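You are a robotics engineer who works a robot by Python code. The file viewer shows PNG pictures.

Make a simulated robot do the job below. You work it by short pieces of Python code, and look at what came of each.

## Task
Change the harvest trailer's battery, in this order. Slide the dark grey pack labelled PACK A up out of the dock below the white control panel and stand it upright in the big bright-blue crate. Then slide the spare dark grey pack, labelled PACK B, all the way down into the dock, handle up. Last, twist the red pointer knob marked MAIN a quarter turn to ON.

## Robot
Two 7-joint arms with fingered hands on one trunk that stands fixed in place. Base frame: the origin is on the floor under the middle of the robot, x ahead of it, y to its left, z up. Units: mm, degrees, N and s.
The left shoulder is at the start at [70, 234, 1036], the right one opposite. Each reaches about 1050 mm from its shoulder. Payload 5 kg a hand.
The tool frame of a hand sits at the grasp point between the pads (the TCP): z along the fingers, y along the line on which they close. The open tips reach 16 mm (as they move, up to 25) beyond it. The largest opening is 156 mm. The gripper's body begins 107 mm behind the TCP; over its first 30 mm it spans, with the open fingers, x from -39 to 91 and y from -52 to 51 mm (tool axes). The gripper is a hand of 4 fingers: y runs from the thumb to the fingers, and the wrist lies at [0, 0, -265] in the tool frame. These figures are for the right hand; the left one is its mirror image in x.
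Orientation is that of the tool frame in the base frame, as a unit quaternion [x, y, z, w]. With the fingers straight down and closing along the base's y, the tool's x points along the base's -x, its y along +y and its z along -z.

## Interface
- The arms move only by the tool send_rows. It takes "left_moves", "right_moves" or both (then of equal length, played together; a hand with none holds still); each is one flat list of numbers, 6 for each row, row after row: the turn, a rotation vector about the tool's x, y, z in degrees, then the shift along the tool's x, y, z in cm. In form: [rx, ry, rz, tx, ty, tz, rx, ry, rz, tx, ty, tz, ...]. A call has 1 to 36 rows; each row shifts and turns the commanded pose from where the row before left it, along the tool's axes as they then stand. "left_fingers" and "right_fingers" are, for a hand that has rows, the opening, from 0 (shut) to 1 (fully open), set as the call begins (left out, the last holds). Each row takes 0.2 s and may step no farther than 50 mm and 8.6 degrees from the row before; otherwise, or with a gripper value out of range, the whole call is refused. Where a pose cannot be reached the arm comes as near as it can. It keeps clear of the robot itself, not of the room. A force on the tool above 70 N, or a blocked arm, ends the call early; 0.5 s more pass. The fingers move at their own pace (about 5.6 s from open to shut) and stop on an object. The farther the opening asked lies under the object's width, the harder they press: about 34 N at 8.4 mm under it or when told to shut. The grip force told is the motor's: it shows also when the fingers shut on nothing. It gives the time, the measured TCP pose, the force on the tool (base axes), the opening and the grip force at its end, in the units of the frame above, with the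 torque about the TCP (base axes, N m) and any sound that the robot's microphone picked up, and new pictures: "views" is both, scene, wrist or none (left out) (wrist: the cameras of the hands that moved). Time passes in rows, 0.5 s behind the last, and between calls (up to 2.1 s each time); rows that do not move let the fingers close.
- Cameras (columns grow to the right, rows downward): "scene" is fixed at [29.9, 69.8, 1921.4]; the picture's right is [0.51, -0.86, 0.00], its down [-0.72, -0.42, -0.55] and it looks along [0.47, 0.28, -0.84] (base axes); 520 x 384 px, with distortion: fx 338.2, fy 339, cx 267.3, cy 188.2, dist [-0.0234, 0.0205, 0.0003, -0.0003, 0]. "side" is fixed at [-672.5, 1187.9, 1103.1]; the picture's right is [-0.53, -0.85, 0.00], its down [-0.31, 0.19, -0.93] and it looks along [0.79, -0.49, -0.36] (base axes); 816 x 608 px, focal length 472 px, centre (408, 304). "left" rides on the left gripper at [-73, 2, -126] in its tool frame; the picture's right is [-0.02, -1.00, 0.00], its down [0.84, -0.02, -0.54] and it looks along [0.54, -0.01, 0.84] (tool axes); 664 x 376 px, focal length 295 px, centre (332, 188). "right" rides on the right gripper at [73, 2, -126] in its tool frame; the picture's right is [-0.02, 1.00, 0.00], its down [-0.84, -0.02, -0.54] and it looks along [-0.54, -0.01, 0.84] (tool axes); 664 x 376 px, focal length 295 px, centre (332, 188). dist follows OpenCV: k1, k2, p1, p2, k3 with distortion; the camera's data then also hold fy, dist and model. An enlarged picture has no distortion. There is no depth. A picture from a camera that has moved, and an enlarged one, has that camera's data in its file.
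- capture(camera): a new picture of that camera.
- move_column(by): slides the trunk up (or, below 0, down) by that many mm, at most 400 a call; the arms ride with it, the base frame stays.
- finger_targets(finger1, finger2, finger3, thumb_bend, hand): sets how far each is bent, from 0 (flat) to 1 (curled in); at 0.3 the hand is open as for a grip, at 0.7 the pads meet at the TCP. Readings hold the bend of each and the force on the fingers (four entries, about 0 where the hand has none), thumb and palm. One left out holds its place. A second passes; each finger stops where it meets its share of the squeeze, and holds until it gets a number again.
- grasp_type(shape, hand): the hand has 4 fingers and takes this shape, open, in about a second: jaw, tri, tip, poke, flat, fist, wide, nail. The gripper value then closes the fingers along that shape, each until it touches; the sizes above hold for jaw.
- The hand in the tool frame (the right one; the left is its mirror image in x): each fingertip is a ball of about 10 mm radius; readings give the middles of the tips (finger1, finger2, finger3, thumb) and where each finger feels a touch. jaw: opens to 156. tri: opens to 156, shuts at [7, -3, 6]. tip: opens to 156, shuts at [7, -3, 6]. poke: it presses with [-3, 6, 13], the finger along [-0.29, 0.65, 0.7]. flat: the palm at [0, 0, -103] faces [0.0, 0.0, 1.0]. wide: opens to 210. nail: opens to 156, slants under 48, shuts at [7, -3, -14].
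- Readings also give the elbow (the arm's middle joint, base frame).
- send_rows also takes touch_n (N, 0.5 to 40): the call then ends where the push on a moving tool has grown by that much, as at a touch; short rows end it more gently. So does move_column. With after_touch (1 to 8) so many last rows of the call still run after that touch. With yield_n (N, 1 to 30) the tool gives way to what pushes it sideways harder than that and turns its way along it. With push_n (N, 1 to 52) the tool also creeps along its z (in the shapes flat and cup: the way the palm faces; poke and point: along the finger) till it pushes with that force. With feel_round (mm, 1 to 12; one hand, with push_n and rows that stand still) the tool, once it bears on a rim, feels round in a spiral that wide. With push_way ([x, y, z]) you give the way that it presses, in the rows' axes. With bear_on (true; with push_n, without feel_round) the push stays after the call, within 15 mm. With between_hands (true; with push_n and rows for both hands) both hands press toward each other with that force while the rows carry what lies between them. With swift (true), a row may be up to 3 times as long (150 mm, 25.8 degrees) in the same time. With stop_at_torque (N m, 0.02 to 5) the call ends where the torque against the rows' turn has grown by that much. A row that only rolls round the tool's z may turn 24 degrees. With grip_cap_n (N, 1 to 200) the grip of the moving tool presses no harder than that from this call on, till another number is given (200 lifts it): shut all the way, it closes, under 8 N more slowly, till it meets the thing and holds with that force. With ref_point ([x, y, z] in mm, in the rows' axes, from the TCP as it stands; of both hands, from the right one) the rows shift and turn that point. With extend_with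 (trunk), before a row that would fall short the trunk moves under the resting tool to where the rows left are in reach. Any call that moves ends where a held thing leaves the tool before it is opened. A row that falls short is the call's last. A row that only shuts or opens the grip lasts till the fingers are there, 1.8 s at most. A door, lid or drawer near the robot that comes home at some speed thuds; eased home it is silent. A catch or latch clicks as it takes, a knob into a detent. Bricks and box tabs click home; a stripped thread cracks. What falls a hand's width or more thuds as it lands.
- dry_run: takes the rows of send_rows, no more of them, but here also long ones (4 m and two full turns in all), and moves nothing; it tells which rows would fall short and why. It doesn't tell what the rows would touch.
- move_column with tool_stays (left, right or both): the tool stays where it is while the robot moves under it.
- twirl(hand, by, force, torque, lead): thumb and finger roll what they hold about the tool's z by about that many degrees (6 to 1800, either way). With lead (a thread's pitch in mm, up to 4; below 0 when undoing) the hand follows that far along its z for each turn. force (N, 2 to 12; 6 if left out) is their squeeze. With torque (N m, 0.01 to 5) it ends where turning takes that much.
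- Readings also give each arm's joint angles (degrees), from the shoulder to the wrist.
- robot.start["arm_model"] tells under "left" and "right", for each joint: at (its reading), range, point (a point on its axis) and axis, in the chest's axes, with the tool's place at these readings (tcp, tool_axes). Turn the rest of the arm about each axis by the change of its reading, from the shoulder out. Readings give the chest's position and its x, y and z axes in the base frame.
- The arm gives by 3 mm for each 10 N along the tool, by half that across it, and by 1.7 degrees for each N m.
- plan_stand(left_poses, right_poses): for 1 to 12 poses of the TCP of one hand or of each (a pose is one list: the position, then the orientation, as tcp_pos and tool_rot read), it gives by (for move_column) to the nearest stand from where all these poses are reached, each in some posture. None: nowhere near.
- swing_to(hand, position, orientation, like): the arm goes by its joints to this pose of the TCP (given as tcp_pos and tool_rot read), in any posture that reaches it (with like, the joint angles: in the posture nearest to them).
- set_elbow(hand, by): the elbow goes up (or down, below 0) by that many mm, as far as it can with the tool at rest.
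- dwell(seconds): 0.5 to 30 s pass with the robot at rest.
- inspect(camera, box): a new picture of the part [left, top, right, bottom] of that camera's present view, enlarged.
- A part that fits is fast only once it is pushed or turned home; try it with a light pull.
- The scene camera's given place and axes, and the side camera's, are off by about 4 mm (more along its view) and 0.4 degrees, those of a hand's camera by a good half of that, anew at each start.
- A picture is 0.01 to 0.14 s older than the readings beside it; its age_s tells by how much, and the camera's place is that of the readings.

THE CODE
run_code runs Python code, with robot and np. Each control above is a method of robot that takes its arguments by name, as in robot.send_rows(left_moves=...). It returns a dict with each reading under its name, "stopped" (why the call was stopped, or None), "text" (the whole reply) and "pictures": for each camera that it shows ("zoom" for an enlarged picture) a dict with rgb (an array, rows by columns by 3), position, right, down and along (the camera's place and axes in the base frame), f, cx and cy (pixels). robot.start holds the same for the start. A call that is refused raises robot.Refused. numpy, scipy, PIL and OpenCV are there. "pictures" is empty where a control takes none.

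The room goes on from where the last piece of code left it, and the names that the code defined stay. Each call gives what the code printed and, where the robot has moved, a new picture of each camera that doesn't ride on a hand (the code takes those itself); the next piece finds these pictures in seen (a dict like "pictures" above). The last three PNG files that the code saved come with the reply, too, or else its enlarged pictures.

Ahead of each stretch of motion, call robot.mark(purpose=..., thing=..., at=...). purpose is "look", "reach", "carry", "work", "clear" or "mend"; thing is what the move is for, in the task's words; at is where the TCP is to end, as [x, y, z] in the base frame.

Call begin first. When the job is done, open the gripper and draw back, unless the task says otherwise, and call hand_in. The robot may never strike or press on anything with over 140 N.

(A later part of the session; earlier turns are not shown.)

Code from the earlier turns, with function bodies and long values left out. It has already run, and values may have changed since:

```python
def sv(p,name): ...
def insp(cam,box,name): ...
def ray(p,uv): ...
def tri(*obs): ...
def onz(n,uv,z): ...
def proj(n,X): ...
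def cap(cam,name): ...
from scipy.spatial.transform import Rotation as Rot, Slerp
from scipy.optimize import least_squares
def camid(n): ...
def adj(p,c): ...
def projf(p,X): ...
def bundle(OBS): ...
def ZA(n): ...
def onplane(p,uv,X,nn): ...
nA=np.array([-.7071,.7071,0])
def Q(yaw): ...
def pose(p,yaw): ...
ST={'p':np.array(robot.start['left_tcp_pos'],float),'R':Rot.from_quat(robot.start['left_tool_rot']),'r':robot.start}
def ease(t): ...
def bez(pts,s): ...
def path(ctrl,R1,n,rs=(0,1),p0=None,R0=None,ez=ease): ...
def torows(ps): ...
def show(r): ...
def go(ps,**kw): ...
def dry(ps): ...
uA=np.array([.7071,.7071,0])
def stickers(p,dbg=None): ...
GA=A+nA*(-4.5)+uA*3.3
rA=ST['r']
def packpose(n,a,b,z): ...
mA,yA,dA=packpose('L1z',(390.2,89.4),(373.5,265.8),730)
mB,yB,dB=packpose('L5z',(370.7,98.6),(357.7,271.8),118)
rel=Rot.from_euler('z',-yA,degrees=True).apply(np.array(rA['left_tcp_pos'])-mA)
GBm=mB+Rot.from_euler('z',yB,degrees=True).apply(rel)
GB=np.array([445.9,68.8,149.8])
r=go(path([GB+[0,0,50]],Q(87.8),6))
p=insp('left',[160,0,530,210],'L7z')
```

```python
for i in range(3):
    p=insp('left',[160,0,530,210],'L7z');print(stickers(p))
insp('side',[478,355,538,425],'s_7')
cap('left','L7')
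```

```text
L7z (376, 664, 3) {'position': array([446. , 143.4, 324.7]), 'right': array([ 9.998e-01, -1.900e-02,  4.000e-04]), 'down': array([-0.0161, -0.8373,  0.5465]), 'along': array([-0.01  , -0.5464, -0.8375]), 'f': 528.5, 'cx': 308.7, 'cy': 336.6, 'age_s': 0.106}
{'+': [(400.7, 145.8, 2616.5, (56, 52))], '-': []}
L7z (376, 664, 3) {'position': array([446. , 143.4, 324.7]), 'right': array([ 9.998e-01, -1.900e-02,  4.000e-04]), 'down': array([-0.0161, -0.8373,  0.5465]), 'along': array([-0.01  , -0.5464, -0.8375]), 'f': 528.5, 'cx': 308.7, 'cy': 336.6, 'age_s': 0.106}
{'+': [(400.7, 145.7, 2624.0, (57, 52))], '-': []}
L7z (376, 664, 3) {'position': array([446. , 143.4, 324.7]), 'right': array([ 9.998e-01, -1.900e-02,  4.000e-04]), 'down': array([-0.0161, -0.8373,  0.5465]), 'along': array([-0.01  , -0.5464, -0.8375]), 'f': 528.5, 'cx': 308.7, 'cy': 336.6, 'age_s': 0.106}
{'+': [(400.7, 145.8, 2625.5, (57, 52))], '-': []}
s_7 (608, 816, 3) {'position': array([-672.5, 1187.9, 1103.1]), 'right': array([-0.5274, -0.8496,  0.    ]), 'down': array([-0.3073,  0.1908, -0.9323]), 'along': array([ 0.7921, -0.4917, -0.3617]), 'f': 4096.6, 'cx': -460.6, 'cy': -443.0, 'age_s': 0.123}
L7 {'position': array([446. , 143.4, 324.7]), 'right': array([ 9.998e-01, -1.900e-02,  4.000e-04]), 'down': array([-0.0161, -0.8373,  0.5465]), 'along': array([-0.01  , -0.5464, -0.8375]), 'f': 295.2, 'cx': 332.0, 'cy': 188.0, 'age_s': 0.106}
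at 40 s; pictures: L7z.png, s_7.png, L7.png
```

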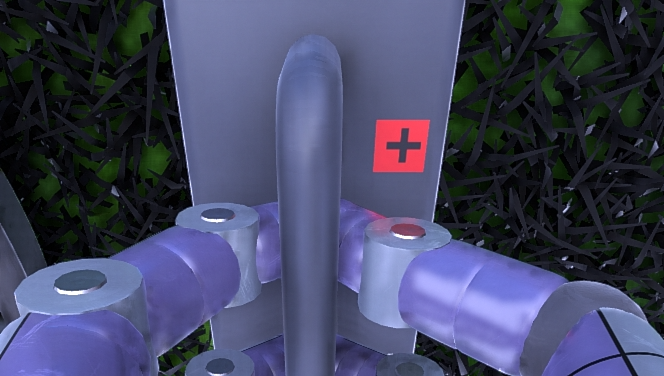

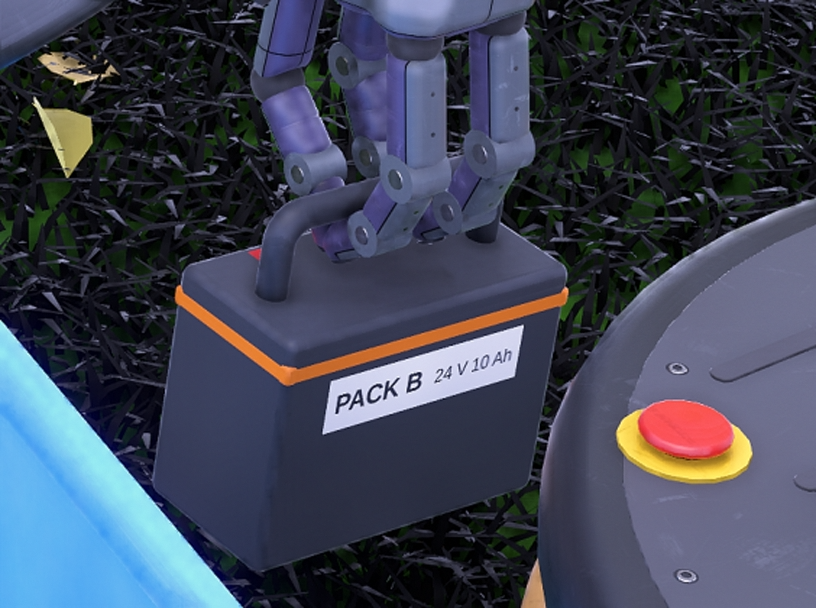

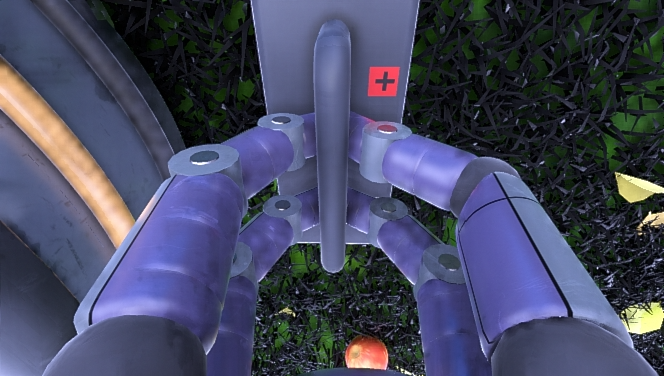

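```python
r=robot.dwell(seconds=0.5);show(r)
p=insp('left',[160,0,530,210],'L8z');print(stickers(p))
insp('side',[478,355,538,425],'s_8')
```

```text
t: 40.5
left_tcp_pos: [443.8, 70.3, 199.2]
left_tool_rot: [-0.692, 0.722, 0.0, -0.002]
left_contact_force: [0.1, 0.3, -20.8]
left_mean force: [0.39, 0.26, -20.85]
left_ft_torque: [-0.12, -0.04, 0.0]
left_grip_width: 0.1
left_grip_force: 33.8
left_shape: jaw
left_bend: [0.73, 0.71, 0.72, 0.72]
left_finger forces: [0.0, 0.0, 0.0, 0.0, 0.1, 0.0]
left_fingertips: [[-21.4, 2.7, 4.2], [21.7, 6.5, 6.1], [22.3, -5.1, 5.1], [-22.4, -3.2, 3.1]]
left_joint angles: [39.7, 42.4, -69.3, 105.2, -128.2, 84.0, 55.6]
left_elbow: [258.9, 446.9, 526.9]
trunk travel left (down, up): [-121.0, 819.0]
chest position: [-0.5, 0.4, 735.1]
right tcp [536.0, 9.6, 887.8] cmd [445.9  68.8 199.8] rot err [-0.16  0.17 -0.23]
L8z (376, 664, 3) {'position': array([446. , 143.5, 324.4]), 'right': array([ 9.998e-01, -1.880e-02, -3.000e-04]), 'down': array([-0.0156, -0.8372,  0.5466]), 'along': array([-0.0105, -0.5464, -0.8374]), 'f': 528.5, 'cx': 308.7, 'cy': 336.6, 'age_s': 0.116}
{'+': [(400.6, 144.8, 2621.0, (56, 52))], '-': []}
s_8 (608, 816, 3) {'position': array([-672.5, 1187.9, 1103.1]), 'right': array([-0.5274, -0.8496,  0.    ]), 'down': array([-0.3073,  0.1908, -0.9323]), 'along': array([ 0.7921, -0.4917, -0.3617]), 'f': 4096.6, 'cx': -460.6, 'cy': -443.0, 'age_s': 0.099}
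at 41 s; pictures: scene, side, L8z.png, s_8.png
```

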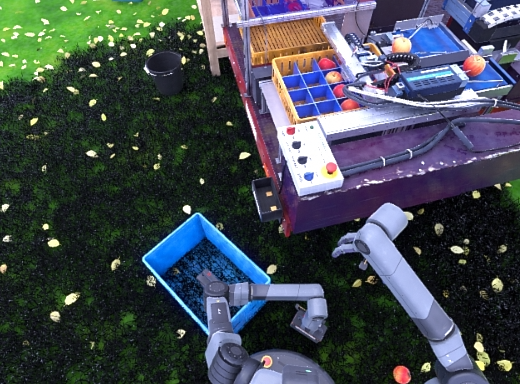

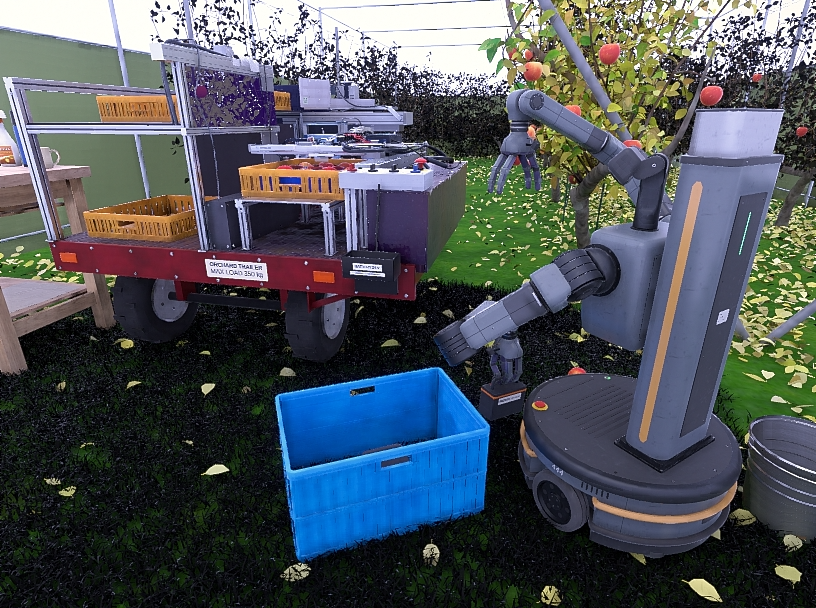

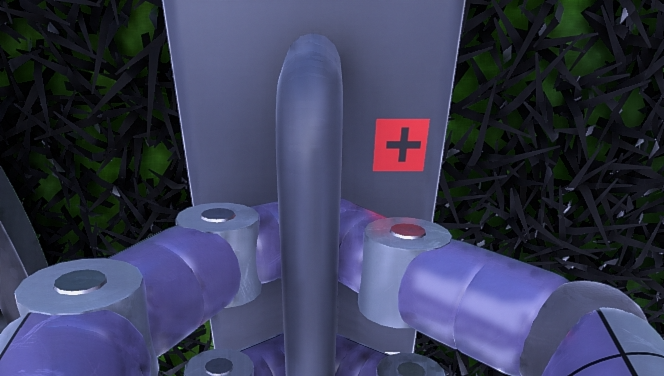

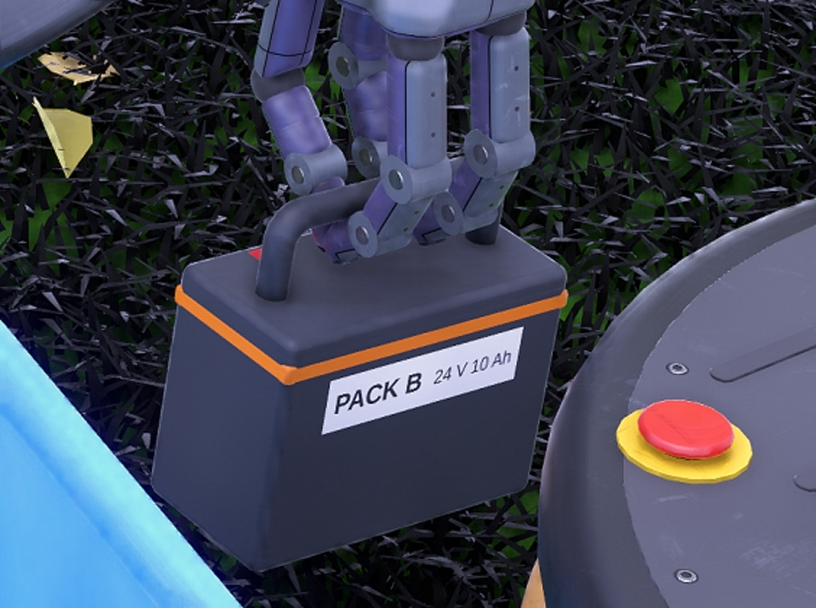

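```python
RB0=Rot.from_euler('z',87.85,degrees=True)
pb=ZA('s_b')
# pack frame from its resting pose: origin top centre
oB=np.array([443.6,68.0,117.5])
def toB(X): return RB0.inv().apply(X-oB)
ny=RB0.apply([0,1,0])
print('feet',toB(onz(pb,(290,289),117.5)),toB(onz(pb,(503,215),117.5)))
def fitpose(obs,o0,R0):
    def res(v):
        R=Rot.from_rotvec(v[3:])*R0
        return np.concatenate([(projf(p,o0+v[:3]+R.apply(m))-uv)*w for p,m,uv,w in obs])
    s=least_squares(res,np.zeros(6),x_scale=[1,1,1,.01,.01,.01]);R=Rot.from_rotvec(s.x[3:])*R0
    print('o',(o0+s.x[:3]).round(1),'yaw,pitch,roll',R.as_euler('ZYX',degrees=True).round(2),'res',np.abs(s.fun).max().round(1))
    return o0+s.x[:3],R
# side-camera-consistent frame at rest
f1=onz(pb,(290,289),117.5);f2=onz(pb,(503,215),117.5);oS=(f1+f2)/2;print(oS)
def mS(uv,y): return RB0.inv().apply(onplane(pb,uv,oS+ny*y,ny)-oS)
M={'o1':mS((201,292),-35),'o2':mS((306,373),35),'o3':mS((590,270),35),'TL':mS((348,374),35),'TR':mS((548,303),35),'BR':mS((542,352),35),'BL':mS((346,425),35),'f1':mS((290,289),0)}
for k in M: print(k,M[k].round(1))
U={'o1':(178,294),'o2':(288,376),'o3':(567,298),'TL':(330,381),'TR':(523,326),'BR':(517,378),'BL':(322,434),'f1':(271,293)}
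p8=dict(ZA('s_8'));p8['position']=p8['position']+(oB-oS)
mplus=toB(onz(ZA('L5z'),(370.7,98.6),117.5));print('plus',mplus)
obs=[(p8,M[k],np.array(U[k]),1) for k in U]+[(ZA('L8z'),mplus,np.array([400.6,144.8]),2)]
o,R=fitpose(obs,oB+[0,0,55],RB0)
print('bottom centre',o+R.apply([0,0,-120]),'bar',o+R.apply([0,0,36]),'com',o+R.apply([0,0,-58]))
for c in [(79,-34,-120),(79,34,-120),(-79,34,-120)]: print(projf(p8,o+R.apply(c)))
```

```text
feet [63.21553469  0.77212321  0.        ] [-55.69966794   1.61151834   0.        ]
[442.55  71.8  117.5 ]
o1 [ 79.5 -35.  -14.6]
o2 [ 78.4  35.  -15.1]
o3 [-80.3  35.  -15.7]
TL [ 55.1  35.  -23.5]
TR [-57.1  35.  -25. ]
BR [-56.4  35.  -50. ]
BL [ 53.9  35.  -49.6]
f1 [59.8 -0.   0.4]
plus [ 40.35892864 -24.80336427   0.        ]
o [441.8  71.6 177.9] yaw,pitch,roll [89.05 -4.38 -0.9 ] res 2.3
bottom centre [443.83081627  80.71688379  58.26966607] bar [441.17241894  68.8347408  213.79377224] com [442.77427374  75.99449363 120.08052878]
[151.13285023 508.06777874]
[252.46671705 590.10196356]
[526.81042616 503.1396875 ]
at 41 s; pictures: none, as the robot has not moved
```

```python
r=ST['r'];Rh=Rot.from_quat(r['left_tool_rot'])
Rp=Rot.from_euler('ZYX',[88.7,-4.4,0],degrees=True)
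relR=Rh.inv()*Rp;relo=Rh.inv().apply(o-np.array(r['left_tcp_pos']));print(relo)
r=robot.move_column(by=400);ST['p']=ST['p']+[0,0,400];show(r)
p=insp('left',[160,0,530,210],'L9z');print(stickers(p))
RD=Rot.from_euler('z',45.0,degrees=True)
oD=mA+RD.apply([0,24.8,0]);print('seated top centre',oD)
Rt=RD*relR.inv();Tt=oD+[0,0,100]-Rt.apply(relo)+[1,1,0]
ps=path([[440,110,830],Tt+nA*90-uA*170+[0,0,45],Tt+nA*8+[0,0,45],Tt],Rt,24,rs=(.1,.9))
dry(ps)
for q,R_ in ps: print(q.round(0),round((q-GA)@nA),round((q-GA)@uA))
```

```text
[-1.25169716  2.00750241 21.29851804]
t: 46.0
left_tcp_pos: [445.4, 68.7, 598.8]
left_tool_rot: [-0.692, 0.722, 0.0, -0.002]
left_contact_force: [0.1, 0.5, -21.0]
left_ft_torque: [-0.11, -0.01, 0.03]
left_grip_width: 0.1
left_grip_force: 33.9
left_shape: jaw
left_bend: [0.72, 0.71, 0.72, 0.72]
left_finger forces: [0.0, 0.0, 0.0, 0.0, 0.0, 0.0]
left_fingertips: [[-21.4, 2.7, 4.2], [21.7, 6.5, 6.1], [22.3, -5.1, 5.1], [-22.4, -3.2, 3.1]]
left_joint angles: [39.8, 42.3, -69.5, 105.1, -128.2, 83.9, 55.6]
left_elbow: [257.0, 444.5, 928.5]
trunk travel left (down, up): [-521.0, 419.0]
chest position: [2.1, -0.1, 1135.0]
right tcp [535.8, 10.5, 1287.2] cmd [445.9  68.8 599.8] rot err [-0.16  0.17 -0.23]
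L9z (376, 664, 3) {'position': array([446.6, 143.2, 723.5]), 'right': array([ 0.9998, -0.0182, -0.0016]), 'down': array([-0.0143, -0.8367,  0.5474]), 'along': array([-0.0114, -0.5473, -0.8368]), 'f': 528.5, 'cx': 308.7, 'cy': 336.6, 'age_s': 0.122}
{'+': [(399.2, 144.7, 2609.0, (56, 52))], '-': []}
seated top centre [713.86375183 476.13624817 730.        ]
rows 24 max step mm 39.8 deg 5.1
every row is in reach
left fingertips at the last pose, as now bent (base frame): [[729.0, 494.0, 844.0], [694.0, 466.0, 846.0], [703.0, 458.0, 847.0], [733.0, 490.0, 846.0]]
[446.  69. 603.] -98 -478
[446.  71. 612.] -96 -477
[446.  75. 626.] -94 -474
[446.  82. 645.] -89 -469
[448.  91. 667.] -84 -461
[451. 105. 692.] -76 -449
[455. 123. 717.] -66 -433
[462. 145. 742.] -56 -413
[471. 171. 766.] -44 -388
[483. 200. 789.] -32 -360
[497. 231. 809.] -20 -328
[513. 263. 826.] -9 -294
[531. 295. 841.] 1 -259
[551. 326. 854.] 9 -222
[572. 356. 864.] 15 -186
[595. 384. 871.] 19 -150
[618. 409. 876.] 21 -117
[640. 431. 878.] 20 -85
[662. 448. 878.] 17 -57
[682. 462. 875.] 13 -33
[699. 471. 870.] 7 -15
[711. 475. 862.] 2 -4
[716. 476. 854.] -1 1
[717. 476. 851.] -2 1
at 46 s; pictures: scene, side, L9z.png
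```

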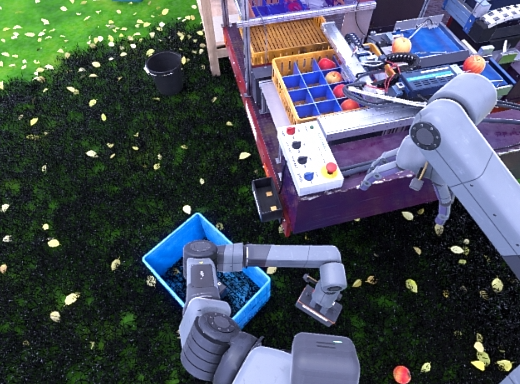

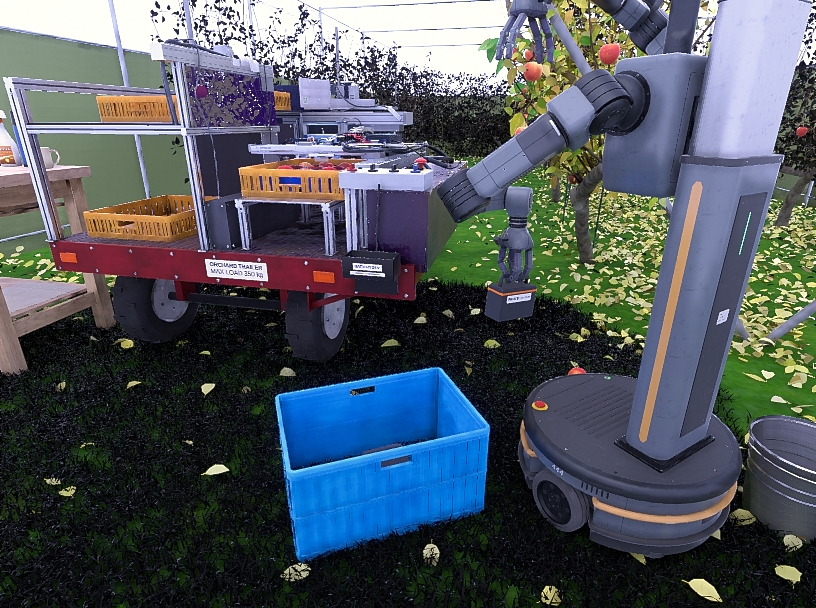

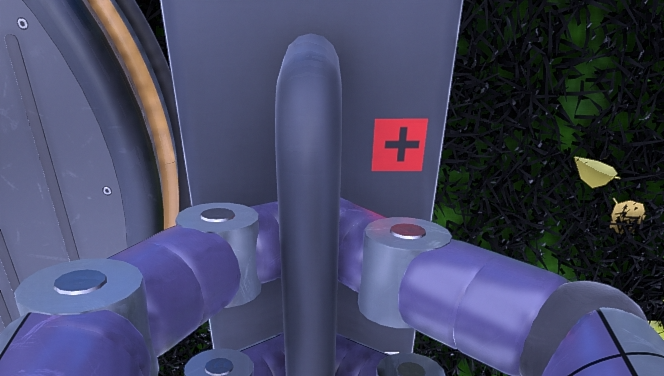

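```python
ps=path([[420,170,820],Tt+nA*150-uA*150+[0,0,45],Tt+nA*15+[0,0,45],Tt],Rt,26,rs=(.1,.9))
print([(round((q-GA)@nA),round((q-GA)@uA),round(q[2])) for q,_ in ps])
r=go(ps)
p=insp('left',[160,0,530,210],'L10z');print(stickers(p))
insp('side',[325,178,425,298],'s_10')
insp('scene',[235,150,305,228],'c_10')
```

```text
[(-97, -478, 602), (-94, -476, 610), (-89, -472, 621), (-82, -467, 636), (-73, -459, 654), (-63, -449, 674), (-51, -435, 695), (-37, -418, 717), (-23, -398, 739), (-9, -374, 760), (5, -348, 781), (18, -319, 800), (29, -288, 817), (39, -255, 833), (46, -222, 846), (51, -188, 857), (53, -154, 866), (51, -122, 872), (47, -92, 876), (40, -65, 878), (31, -41, 876), (21, -23, 873), (11, -9, 867), (4, -2, 860), (-1, 1, 854), (-2, 1, 851)]
rows 26 max step mm 37.4 deg 4.7
t: 52.2
left_tcp_pos: [716.8, 476.3, 850.9]
left_tool_rot: [-0.374, 0.926, -0.013, -0.038]
left_contact_force: [0.6, 0.4, -20.9]
left_ft_torque: [0.01, -0.05, 0.0]
left_grip_width: 0.1
left_grip_force: 34.4
left_shape: jaw
left_bend: [0.72, 0.71, 0.72, 0.72]
left_finger forces: [0.0, 0.0, 0.0, 0.0, 0.0, 0.1]
left_fingertips: [[-22.8, 4.9, 5.0], [21.7, 6.5, 6.1], [22.3, -5.1, 5.1], [-21.9, -3.2, 3.1]]
left_joint angles: [70.7, 50.1, -54.3, 50.0, -110.2, 101.0, -51.0]
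left_elbow: [310.8, 485.4, 1072.8]
left joints allow a turn about the tool's z of: [120.0, -220.0]
trunk travel left (down, up): [-521.0, 419.0]
chest position: [2.3, 2.1, 1134.2]
right tcp [537.1, 11.3, 1286.6] cmd [716.6 476.  851.3] rot err [0.1  0.15 0.12]
L10z (376, 664, 3) {'position': array([775.9, 534.1, 970.5]), 'right': array([ 0.7115, -0.7026, -0.0071]), 'down': array([-0.5536, -0.5669,  0.61  ]), 'along': array([-0.4327, -0.4301, -0.7923]), 'f': 528.5, 'cx': 308.7, 'cy': 336.6, 'age_s': 0.104}
{'+': [(397.7, 142.7, 2583.0, (55, 52))], '-': []}
s_10 (608, 816, 3) {'position': array([-672.5, 1187.9, 1103.1]), 'right': array([-0.5274, -0.8496,  0.    ]), 'down': array([-0.3073,  0.1908, -0.9323]), 'along': array([ 0.7921, -0.4917, -0.3617]), 'f': 2389.7, 'cx': 575.2, 'cy': 638.4, 'age_s': 0.12}
c_10 (385, 520, 3) {'position': array([  29.9,   69.8, 1921.4]), 'right': array([ 0.5077, -0.8615,  0.    ]), 'down': array([-0.7207, -0.4247, -0.548 ]), 'along': array([ 0.4721,  0.2782, -0.8365]), 'f': 1673.1, 'cx': 246.4, 'cy': 188.6, 'age_s': 0.118}
at 52 s; pictures: scene, side, L10z.png, s_10.png, c_10.png
```

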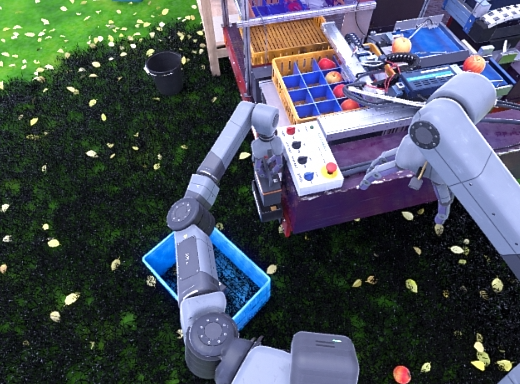

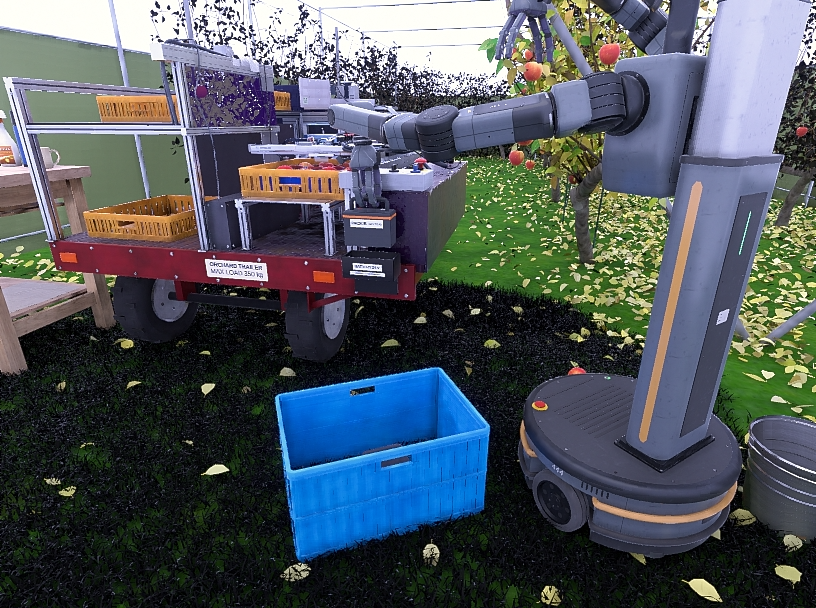

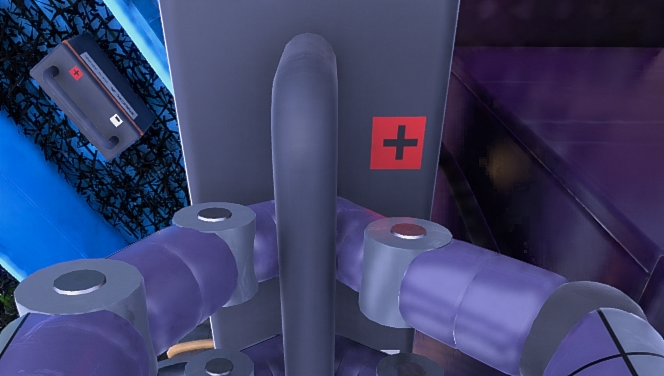

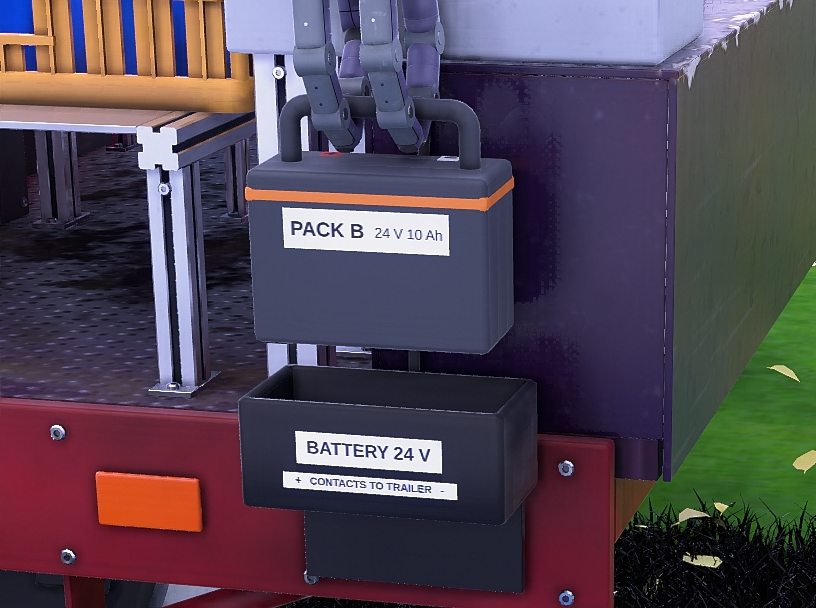

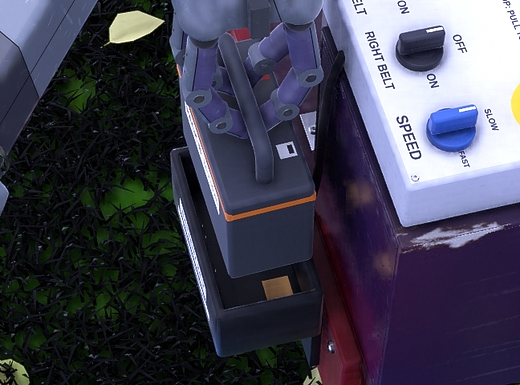

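```python
nD=RD.apply([0,1,0]);uD=RD.apply([1,0,0])
def mA_(n,uv,y=None,z=None):
    X=onplane(ZA(n),uv,oD+nD*y,nD) if y is not None else onz(ZA(n),uv,730+z)
    return RD.inv().apply(X-oD)
FS=[((232,227),35,(282,208)),((475,242),35,(449,215)),((476,301),35,(449,256)),((234,285),35,(284,247)),((179,206),35,(246,193)),((526,228),35,(486,204)),((573,188),-35,(514,183)),((476,154),-24.8,(448,158))]
FC=[((278,193),0,(287,150)),((202,279),-15,(226,218)),((314,255),-15,(316,199)),((249,231),0,(264,178))]
obs=[(ZA('s_10'),mA_('s_A',a,y=y),np.array(b),1) for a,y,b in FS]+[(ZA('c_10'),mA_('c_A',a,z=z),np.array(b),1) for a,z,b in FC]+[(ZA('L10z'),mA_('L2z',(402.9,139.3),z=0),np.array([397.7,142.7]),.5)]
o,R=fitpose(obs,oD+[0,0,100],RD)
b=o+R.apply([0,0,-118])-oD;print('bottom offset u,n,z',b@uD,b@nD,b[2]+730)
# dock centre from its rim corners in the scene picture
cs=np.array([onz(ZA('c_D'),uv,677) for uv in [(126,69),(261,42),(332,262),(189,293)]]);c=cs.mean(0)-oD;print(c@uD,c@nD,[(round((k-oD)@uD),round((k-oD)@nD)) for k in cs])
print('A centre by scene',(mA_('c_A',(247,93),z=0)+mA_('c_A',(278,193),z=0))/2+[0,24.8,0])
```

```text
o [715.5 476.6 826.6] yaw,pitch,roll [ 4.593e+01 -1.000e-02 -1.700e-01] res 2.3
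bottom offset u,n,z 1.514001257833638 -1.1866990028552362 708.6428017525735
-1.2727922061358337 -0.2633946928267599 [(88, 47), (87, -48), (-91, -47), (-90, 47)]
A centre by scene [-0.14142136  0.35355339  0.        ]
at 52 s; pictures: none, as the robot has not moved
```

```python
R2=Rot.from_euler('z',-0.8,degrees=True)*ST['R'];p0=ST['p'].copy();corr=-2.2*uD+1.0*nD
robot.mark(purpose='work',thing='PACK B',at=(p0+corr-[0,0,97]).tolist())
zs=np.cumsum([4]+[5]*17+[4,3,3,3,3])
ps=[(p0+corr*min(1,z/14)-[0,0,z],Rot.from_euler('z',-0.8*min(1,z/14),degrees=True)*ST['R']) for z in zs]
r=go(ps,touch_n=14)
p=insp('left',[160,0,530,210],'L11z');print(stickers(p))
insp('side',[335,218,415,298],'s_11')
```

```text
rows 23 max step mm 5.1 deg 0.3
t: 57.6
left_tcp_pos: [712.7, 474.8, 752.9]
left_tool_rot: [-0.367, 0.929, -0.011, -0.04]
left_contact_force: [0.5, -0.8, -12.7]
left_ft_torque: [0.03, -0.04, -0.04]
left_grip_width: 0.1
left_grip_force: 34.1
left_shape: jaw
left_bend: [0.72, 0.71, 0.72, 0.72]
left_finger forces: [0.0, 0.1, 0.1, 0.0, 0.1, 0.0]
left_fingertips: [[-22.8, 4.9, 5.0], [21.7, 6.5, 6.1], [22.3, -5.1, 5.1], [-21.9, -3.2, 3.1]]
left_joint angles: [63.7, 48.4, -55.7, 47.1, -109.5, 92.4, -53.2]
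left_elbow: [304.9, 479.6, 1041.8]
left joints allow a turn about the tool's z of: [120.0, -230.0]
trunk travel left (down, up): [-521.0, 419.0]
chest position: [1.4, 1.4, 1135.7]
stopped in row 23 (left hand): the force on the tool changed by as much as was asked; the commanded pose now lies on the row's line, as far along as the tool got
right tcp [536.1, 11.7, 1287.4] cmd [712.7 474.8 752.9] rot err [0.21 0.42 0.03]
L11z (376, 664, 3) {'position': array([774.1, 531.5, 871.5]), 'right': array([ 0.6989, -0.7151, -0.0104]), 'down': array([-0.5607, -0.5568,  0.6128]), 'along': array([-0.4441, -0.4225, -0.7901]), 'f': 528.5, 'cx': 308.7, 'cy': 336.6, 'age_s': 0.123}
{'+': [(395.5, 142.2, 2604.5, (55, 53))], '-': []}
s_11 (608, 816, 3) {'position': array([-672.5, 1187.9, 1103.1]), 'right': array([-0.5274, -0.8496,  0.    ]), 'down': array([-0.3073,  0.1908, -0.9323]), 'along': array([ 0.7921, -0.4917, -0.3617]), 'f': 3584.5, 'cx': 658.8, 'cy': 653.6, 'age_s': 0.106}
at 58 s; pictures: scene, side, L11z.png, s_11.png
```

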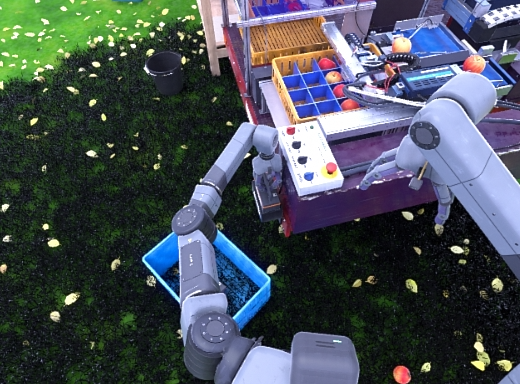

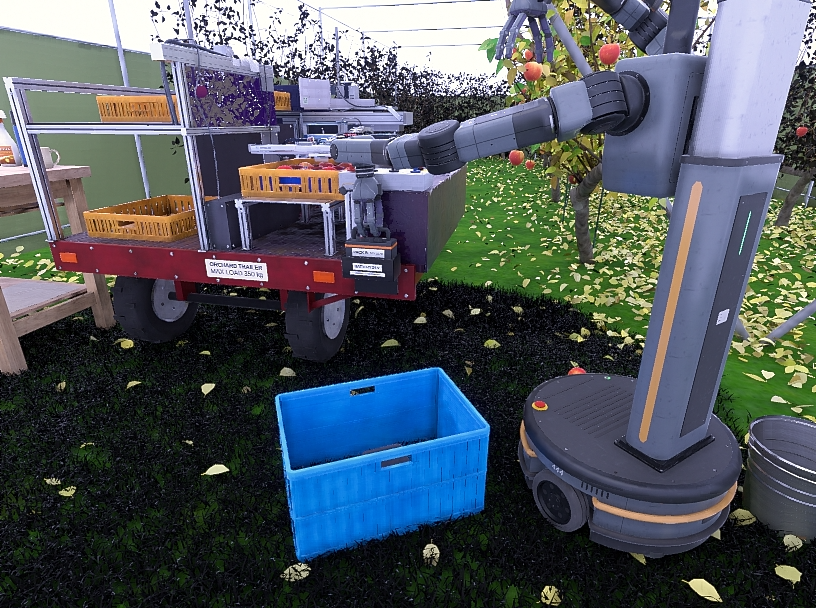

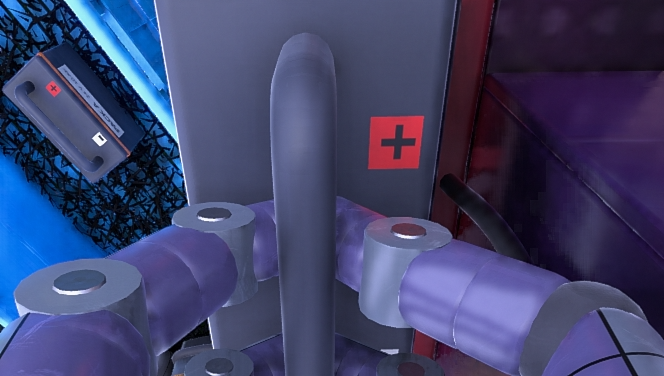

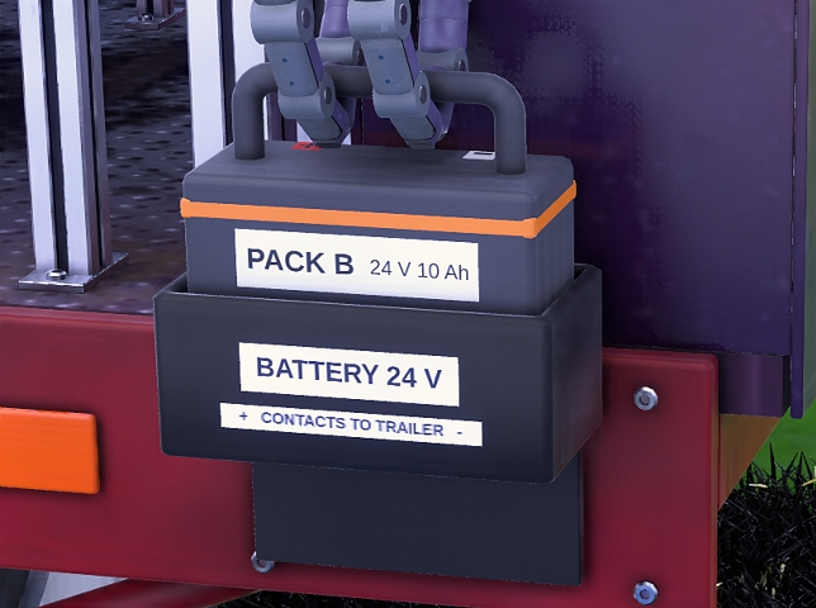

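```python
ST['p']=np.array([714.3,475.1,752.8])
K=np.array([869.9,458.6,961.3])
def QT(yaw,tilt,dirn=15.7):
    a=np.radians(dirn);ax=np.array([np.sin(a),-np.cos(a),0])
    return Rot.from_rotvec(ax*np.radians(tilt))*Q(yaw)
print(QT(135,15).apply([0,0,1]))
def poseR(p,R): return list(map(float,p))+list(map(float,R.as_quat()))
for off in ([-7,-3,6],[-22,0,6]):
  for tilt in (10,12,14,16,18,20):
    L=[poseR(K-[0,0,3]-QT(y,tilt).apply(off),QT(y,tilt)) for y in (135,105,75,40)]
    print(off,tilt,robot.plan_stand(left_poses=L)['text'])
for tilt in (13,16):
    L=[(np.array([700,505,1040.]),QT(90,8))]+[(K-[0,0,3]-QT(y,tilt).apply([-7,-3,6]),QT(y,tilt)) for y in (135,105,75,40)]
    dry(L)
```

```text
[ 0.24916296  0.07003655 -0.96592583]
[-7, -3, 6] 10 by: None
[-7, -3, 6] 12 by: None
[-7, -3, 6] 14 by: None
[-7, -3, 6] 16 by: None
[-7, -3, 6] 18 by: None
[-7, -3, 6] 20 by: 100.0
[-22, 0, 6] 10 by: None
[-22, 0, 6] 12 by: None
[-22, 0, 6] 14 by: None
[-22, 0, 6] 16 by: None
[-22, 0, 6] 18 by: None
[-22, 0, 6] 20 by: None
rows 5 max step mm 289.1 deg 48.3
every row is in reach
left fingertips at the last pose, as now bent (base frame): [[875.0, 475.0, 959.0], [841.0, 448.0, 949.0], [848.0, 439.0, 951.0], [879.0, 468.0, 962.0]]
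rows 5 max step mm 289.1 deg 48.3
every row is in reach
left fingertips at the last pose, as now bent (base frame): [[874.0, 475.0, 960.0], [841.0, 448.0, 947.0], [848.0, 439.0, 950.0], [879.0, 468.0, 962.0]]
at 58 s; pictures: scene, side
```

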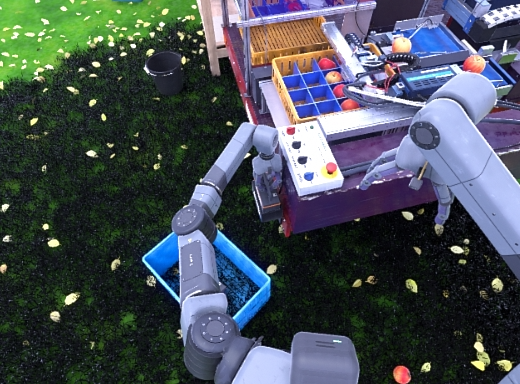

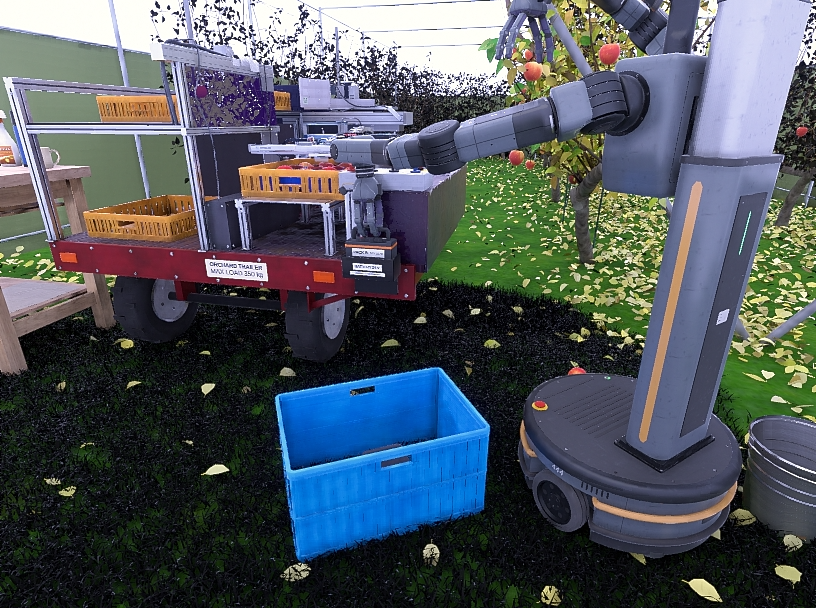

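```python
robot.mark(purpose='clear',thing='PACK B',at=[725,495,1045])
r=go([(ST['p'].copy(),ST['R'])]*3,left_fingers=0.28)
if r['left_grip_width']>30 and abs(r['left_contact_force'][2])<4:
    W1=np.array([725,495,1045.])
    ps=path([ST['p']+[0,0,110],ST['p']+nA*45+[0,0,230],W1],QT(90,7),13,rs=(.35,1))
    print([(round((q-GA)@nA),round(q[2])) for q,_ in ps])
    r=go(ps)
insp('side',[335,218,415,298],'s_12')
insp('scene',[243,165,301,223],'c_12')
cap('left','L12')
```

```text
rows 3 max step mm 0.0 deg 0.0
t: 61.0
left_tcp_pos: [712.1, 475.8, 757.6]
left_tool_rot: [-0.369, 0.929, -0.019, -0.037]
left_contact_force: [-4.8, 3.5, 1.0]
left_mean force: [-3.86, 2.86, -2.8]
left_ft_torque: [-0.21, -0.24, 0.08]
left_grip_width: 43.5
left_grip_force: 0.1
left_shape: jaw
left_bend: [0.59, 0.59, 0.59, 0.59]
left_finger forces: [0.0, 0.0, 0.1, 0.1, 5.1, 0.0]
left_fingertips: [[-21.8, 31.9, 6.2], [22.0, 32.5, 5.6], [21.7, -31.3, 6.2], [-22.0, -29.9, 5.9]]
left_touch: [-, -, -, [-22.1, -73.3, -52.8]]
left_joint angles: [63.4, 49.2, -55.2, 47.8, -108.8, 92.1, -53.1]
left_elbow: [300.5, 481.3, 1042.0]
left joints allow a turn about the tool's z of: [120.0, -230.0]
trunk travel left (down, up): [-521.0, 419.0]
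chest position: [-0.1, -0.1, 1136.6]
right tcp [533.4, 9.8, 1288.1] cmd [714.3 475.1 752.8] rot err [-0.51 -0.23  0.28]
[(-1, 758), (0, 772), (1, 793), (4, 820), (8, 851), (13, 884), (17, 918), (20, 951), (21, 982), (19, 1008), (14, 1028), (8, 1041), (6, 1045)]
rows 13 max step mm 34.3 deg 11.9
Traceback (most recent call last):
  File "code30", line 7, in <module>
    r=go(ps)
  File "code8", line 32, in go
    r=robot.send_rows(left_moves=torows(ps),**kw)
Refused: row 7 steps farther than a row can; nothing moved
at 61 s; pictures: scene, side
```

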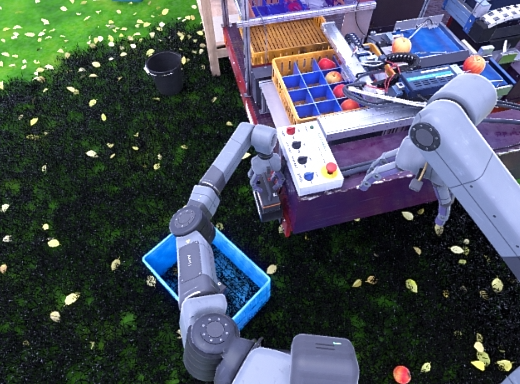

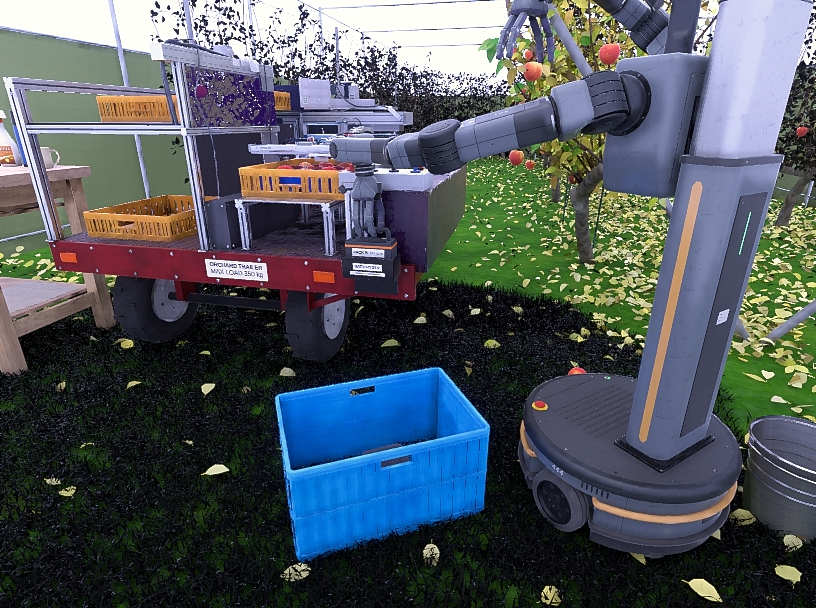

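```python
W1=np.array([715,505,1045.]);p0=ST['p'].copy()
ps=path([p0+nA*25+[0,0,90],p0+nA*55+[0,0,210],W1-nA*5],QT(85,7),14,rs=(.15,1))
ps=[(q+nA*5*min(1,(i+1)/2),R_) for i,(q,R_) in enumerate(ps)]
print([(round((q-GA)@nA),round(q[2])) for q,_ in ps])
robot.mark(purpose='clear',thing='PACK B',at=W1.tolist())
r=go(ps)
insp('side',[335,218,415,298],'s_12')
insp('scene',[243,165,301,223],'c_12')
cap('left','L12')
```

```text
[(3, 757), (9, 769), (14, 787), (19, 810), (26, 838), (31, 868), (36, 899), (39, 931), (39, 961), (36, 989), (32, 1012), (26, 1030), (22, 1041), (20, 1045)]
rows 14 max step mm 31.9 deg 8.1
t: 64.9
left_tcp_pos: [714.9, 505.3, 1043.3]
left_tool_rot: [-0.673, 0.737, -0.029, 0.053]
left_contact_force: [-0.4, 0.4, -0.1]
left_ft_torque: [0.02, -0.01, -0.01]
left_grip_width: 44.3
left_grip_force: 0.0
left_shape: jaw
left_bend: [0.59, 0.59, 0.59, 0.59]
left_finger forces: [0.1, 0.1, 0.0, 0.0, 0.1, 0.0]
left_fingertips: [[-21.8, 31.9, 6.2], [22.0, 32.5, 5.6], [21.7, -31.3, 6.2], [-21.6, -32.6, 6.4]]
left_joint angles: [83.9, 54.1, -50.1, 56.6, -115.5, 109.5, -10.3]
left_elbow: [296.2, 503.2, 1129.3]
left joints allow a turn about the tool's z of: [160.0, -180.0]
trunk travel left (down, up): [-521.0, 419.0]
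chest position: [1.3, 0.4, 1135.7]
right tcp [535.6, 10.0, 1288.1] cmd [ 715.  505. 1045.] rot err [-0.23  0.01 -0.21]
s_12 (608, 816, 3) {'position': array([-672.5, 1187.9, 1103.1]), 'right': array([-0.5274, -0.8496,  0.    ]), 'down': array([-0.3073,  0.1908, -0.9323]), 'along': array([ 0.7921, -0.4917, -0.3617]), 'f': 3584.5, 'cx': 658.8, 'cy': 653.6, 'age_s': 0.128}
c_12 (385, 520, 3) {'position': array([  29.9,   69.8, 1921.4]), 'right': array([ 0.5077, -0.8615,  0.    ]), 'down': array([-0.7207, -0.4247, -0.548 ]), 'along': array([ 0.4721,  0.2782, -0.8365]), 'f': 2251.0, 'cx': 228.8, 'cy': 154.1, 'age_s': 0.126}
L12 {'position': array([ 706.8,  573.5, 1170.4]), 'right': array([ 0.9911, -0.067 ,  0.1145]), 'down': array([-0.1164, -0.8531,  0.5087]), 'along': array([ 0.0636, -0.5176, -0.8533]), 'f': 295.2, 'cx': 332.0, 'cy': 188.0, 'age_s': 0.112}
at 65 s; pictures: scene, side, s_12.png, c_12.png, L12.png
```

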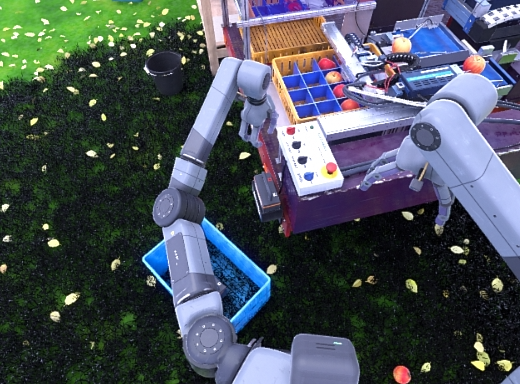

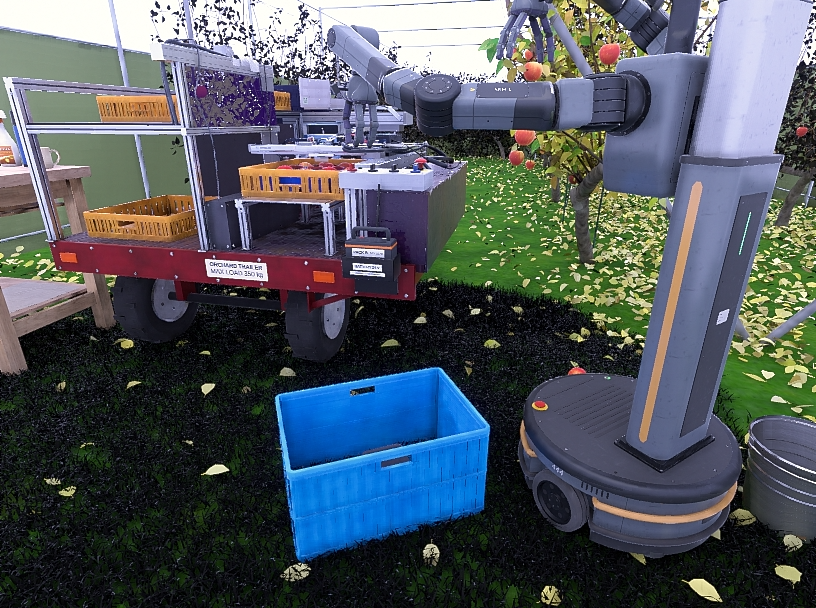

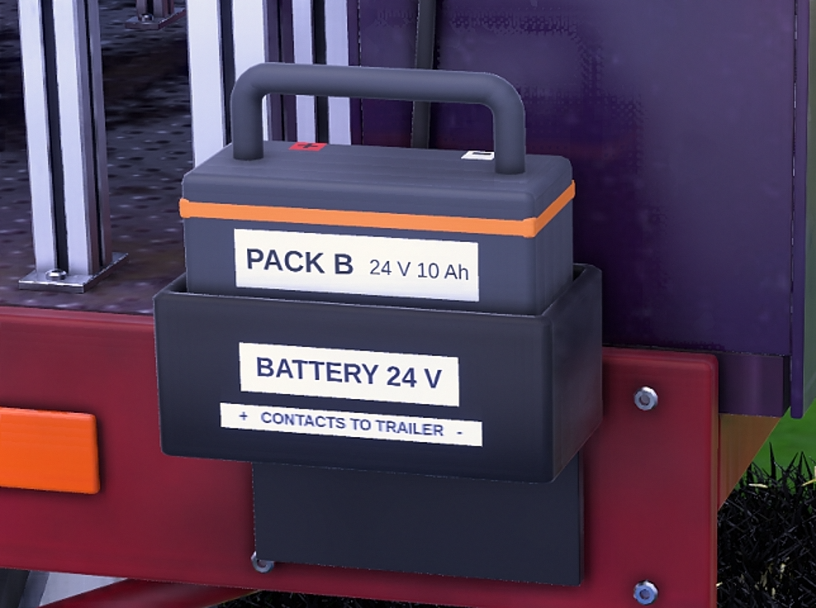

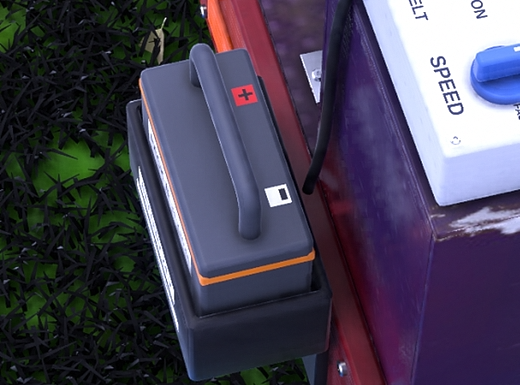

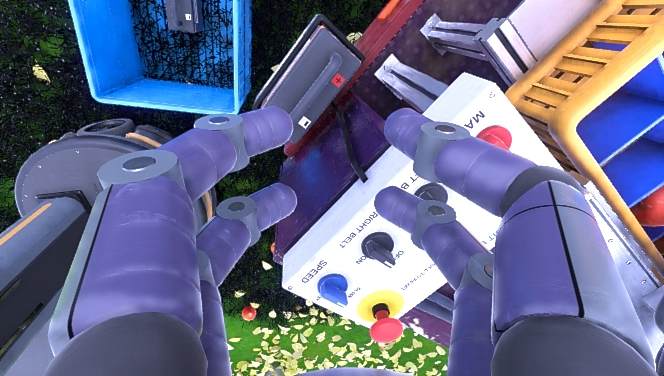

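```python
robot.mark(purpose='reach',thing='red MAIN knob',at=K.tolist())
r=robot.grasp_type(shape='tip',hand='left');show(r)
for tilt in (11,12,13,14):
    L=[(K-[0,0,3]-QT(y,tilt).apply([-7,-3,6]),QT(y,tilt)) for y in (135,105,75,40)]
    dry(L)
cap('left','L13')
```

```text
t: 65.8
left_tcp_pos: [714.7, 505.1, 1043.6]
left_tool_rot: [-0.673, 0.737, -0.029, 0.053]
left_contact_force: [-0.1, -0.3, 0.8]
left_ft_torque: [0.0, 0.03, 0.0]
left_grip_width: 147.5
left_grip_force: 0.0
left_shape: tip
left_bend: [0.3, 0.3, 0.3, 0.32]
left_finger forces: [0.1, 0.0, 0.1, 0.0, 0.0, 0.0]
left_fingertips: [[-21.7, 86.9, 7.4], [22.1, 87.1, 6.4], [22.8, -87.4, 7.3], [-22.1, -86.6, 7.5]]
left_joint angles: [83.9, 54.2, -50.0, 56.6, -115.5, 109.5, -10.3]
left_elbow: [296.2, 503.2, 1129.3]
trunk travel left (down, up): [-521.0, 419.0]
chest position: [1.1, 0.3, 1135.7]
right tcp [535.4, 9.9, 1288.2] cmd [ 715.  505. 1045.] rot err [-0.23  0.01 -0.21]
rows 4 max step mm 184.2 deg 50.1
left hand would fall short: row 1, 2 (row 1: joint 5 at its end (1 is at the shoulder); short by 11.0 mm and 3.0 degrees; another posture of the arm reaches the last pose; with extend_with the robot looks for a place from which the rows are in reach)
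left fingertips at the last pose, as now bent (base frame): [[823.0, 538.0, 950.0], [790.0, 510.0, 943.0], [901.0, 376.0, 956.0], [935.0, 402.0, 965.0]]
rows 4 max step mm 184.1 deg 50.2
every row is in reach
left fingertips at the last pose, as now bent (base frame): [[823.0, 538.0, 950.0], [790.0, 510.0, 942.0], [901.0, 376.0, 957.0], [935.0, 402.0, 966.0]]
rows 4 max step mm 184.0 deg 50.3
every row is in reach
left fingertips at the last pose, as now bent (base frame): [[823.0, 538.0, 950.0], [791.0, 510.0, 941.0], [901.0, 376.0, 957.0], [934.0, 402.0, 967.0]]
rows 4 max step mm 184.0 deg 50.5
every row is in reach
left fingertips at the last pose, as now bent (base frame): [[823.0, 538.0, 949.0], [791.0, 510.0, 940.0], [901.0, 376.0, 957.0], [934.0, 402.0, 968.0]]
L13 {'position': array([ 706.5,  573.2, 1170.7]), 'right': array([ 0.991 , -0.0675,  0.1152]), 'down': array([-0.1172, -0.8533,  0.5081]), 'along': array([ 0.064 , -0.5171, -0.8536]), 'f': 295.2, 'cx': 332.0, 'cy': 188.0, 'age_s': 0.112}
at 66 s; pictures: scene, side, L13.png
```

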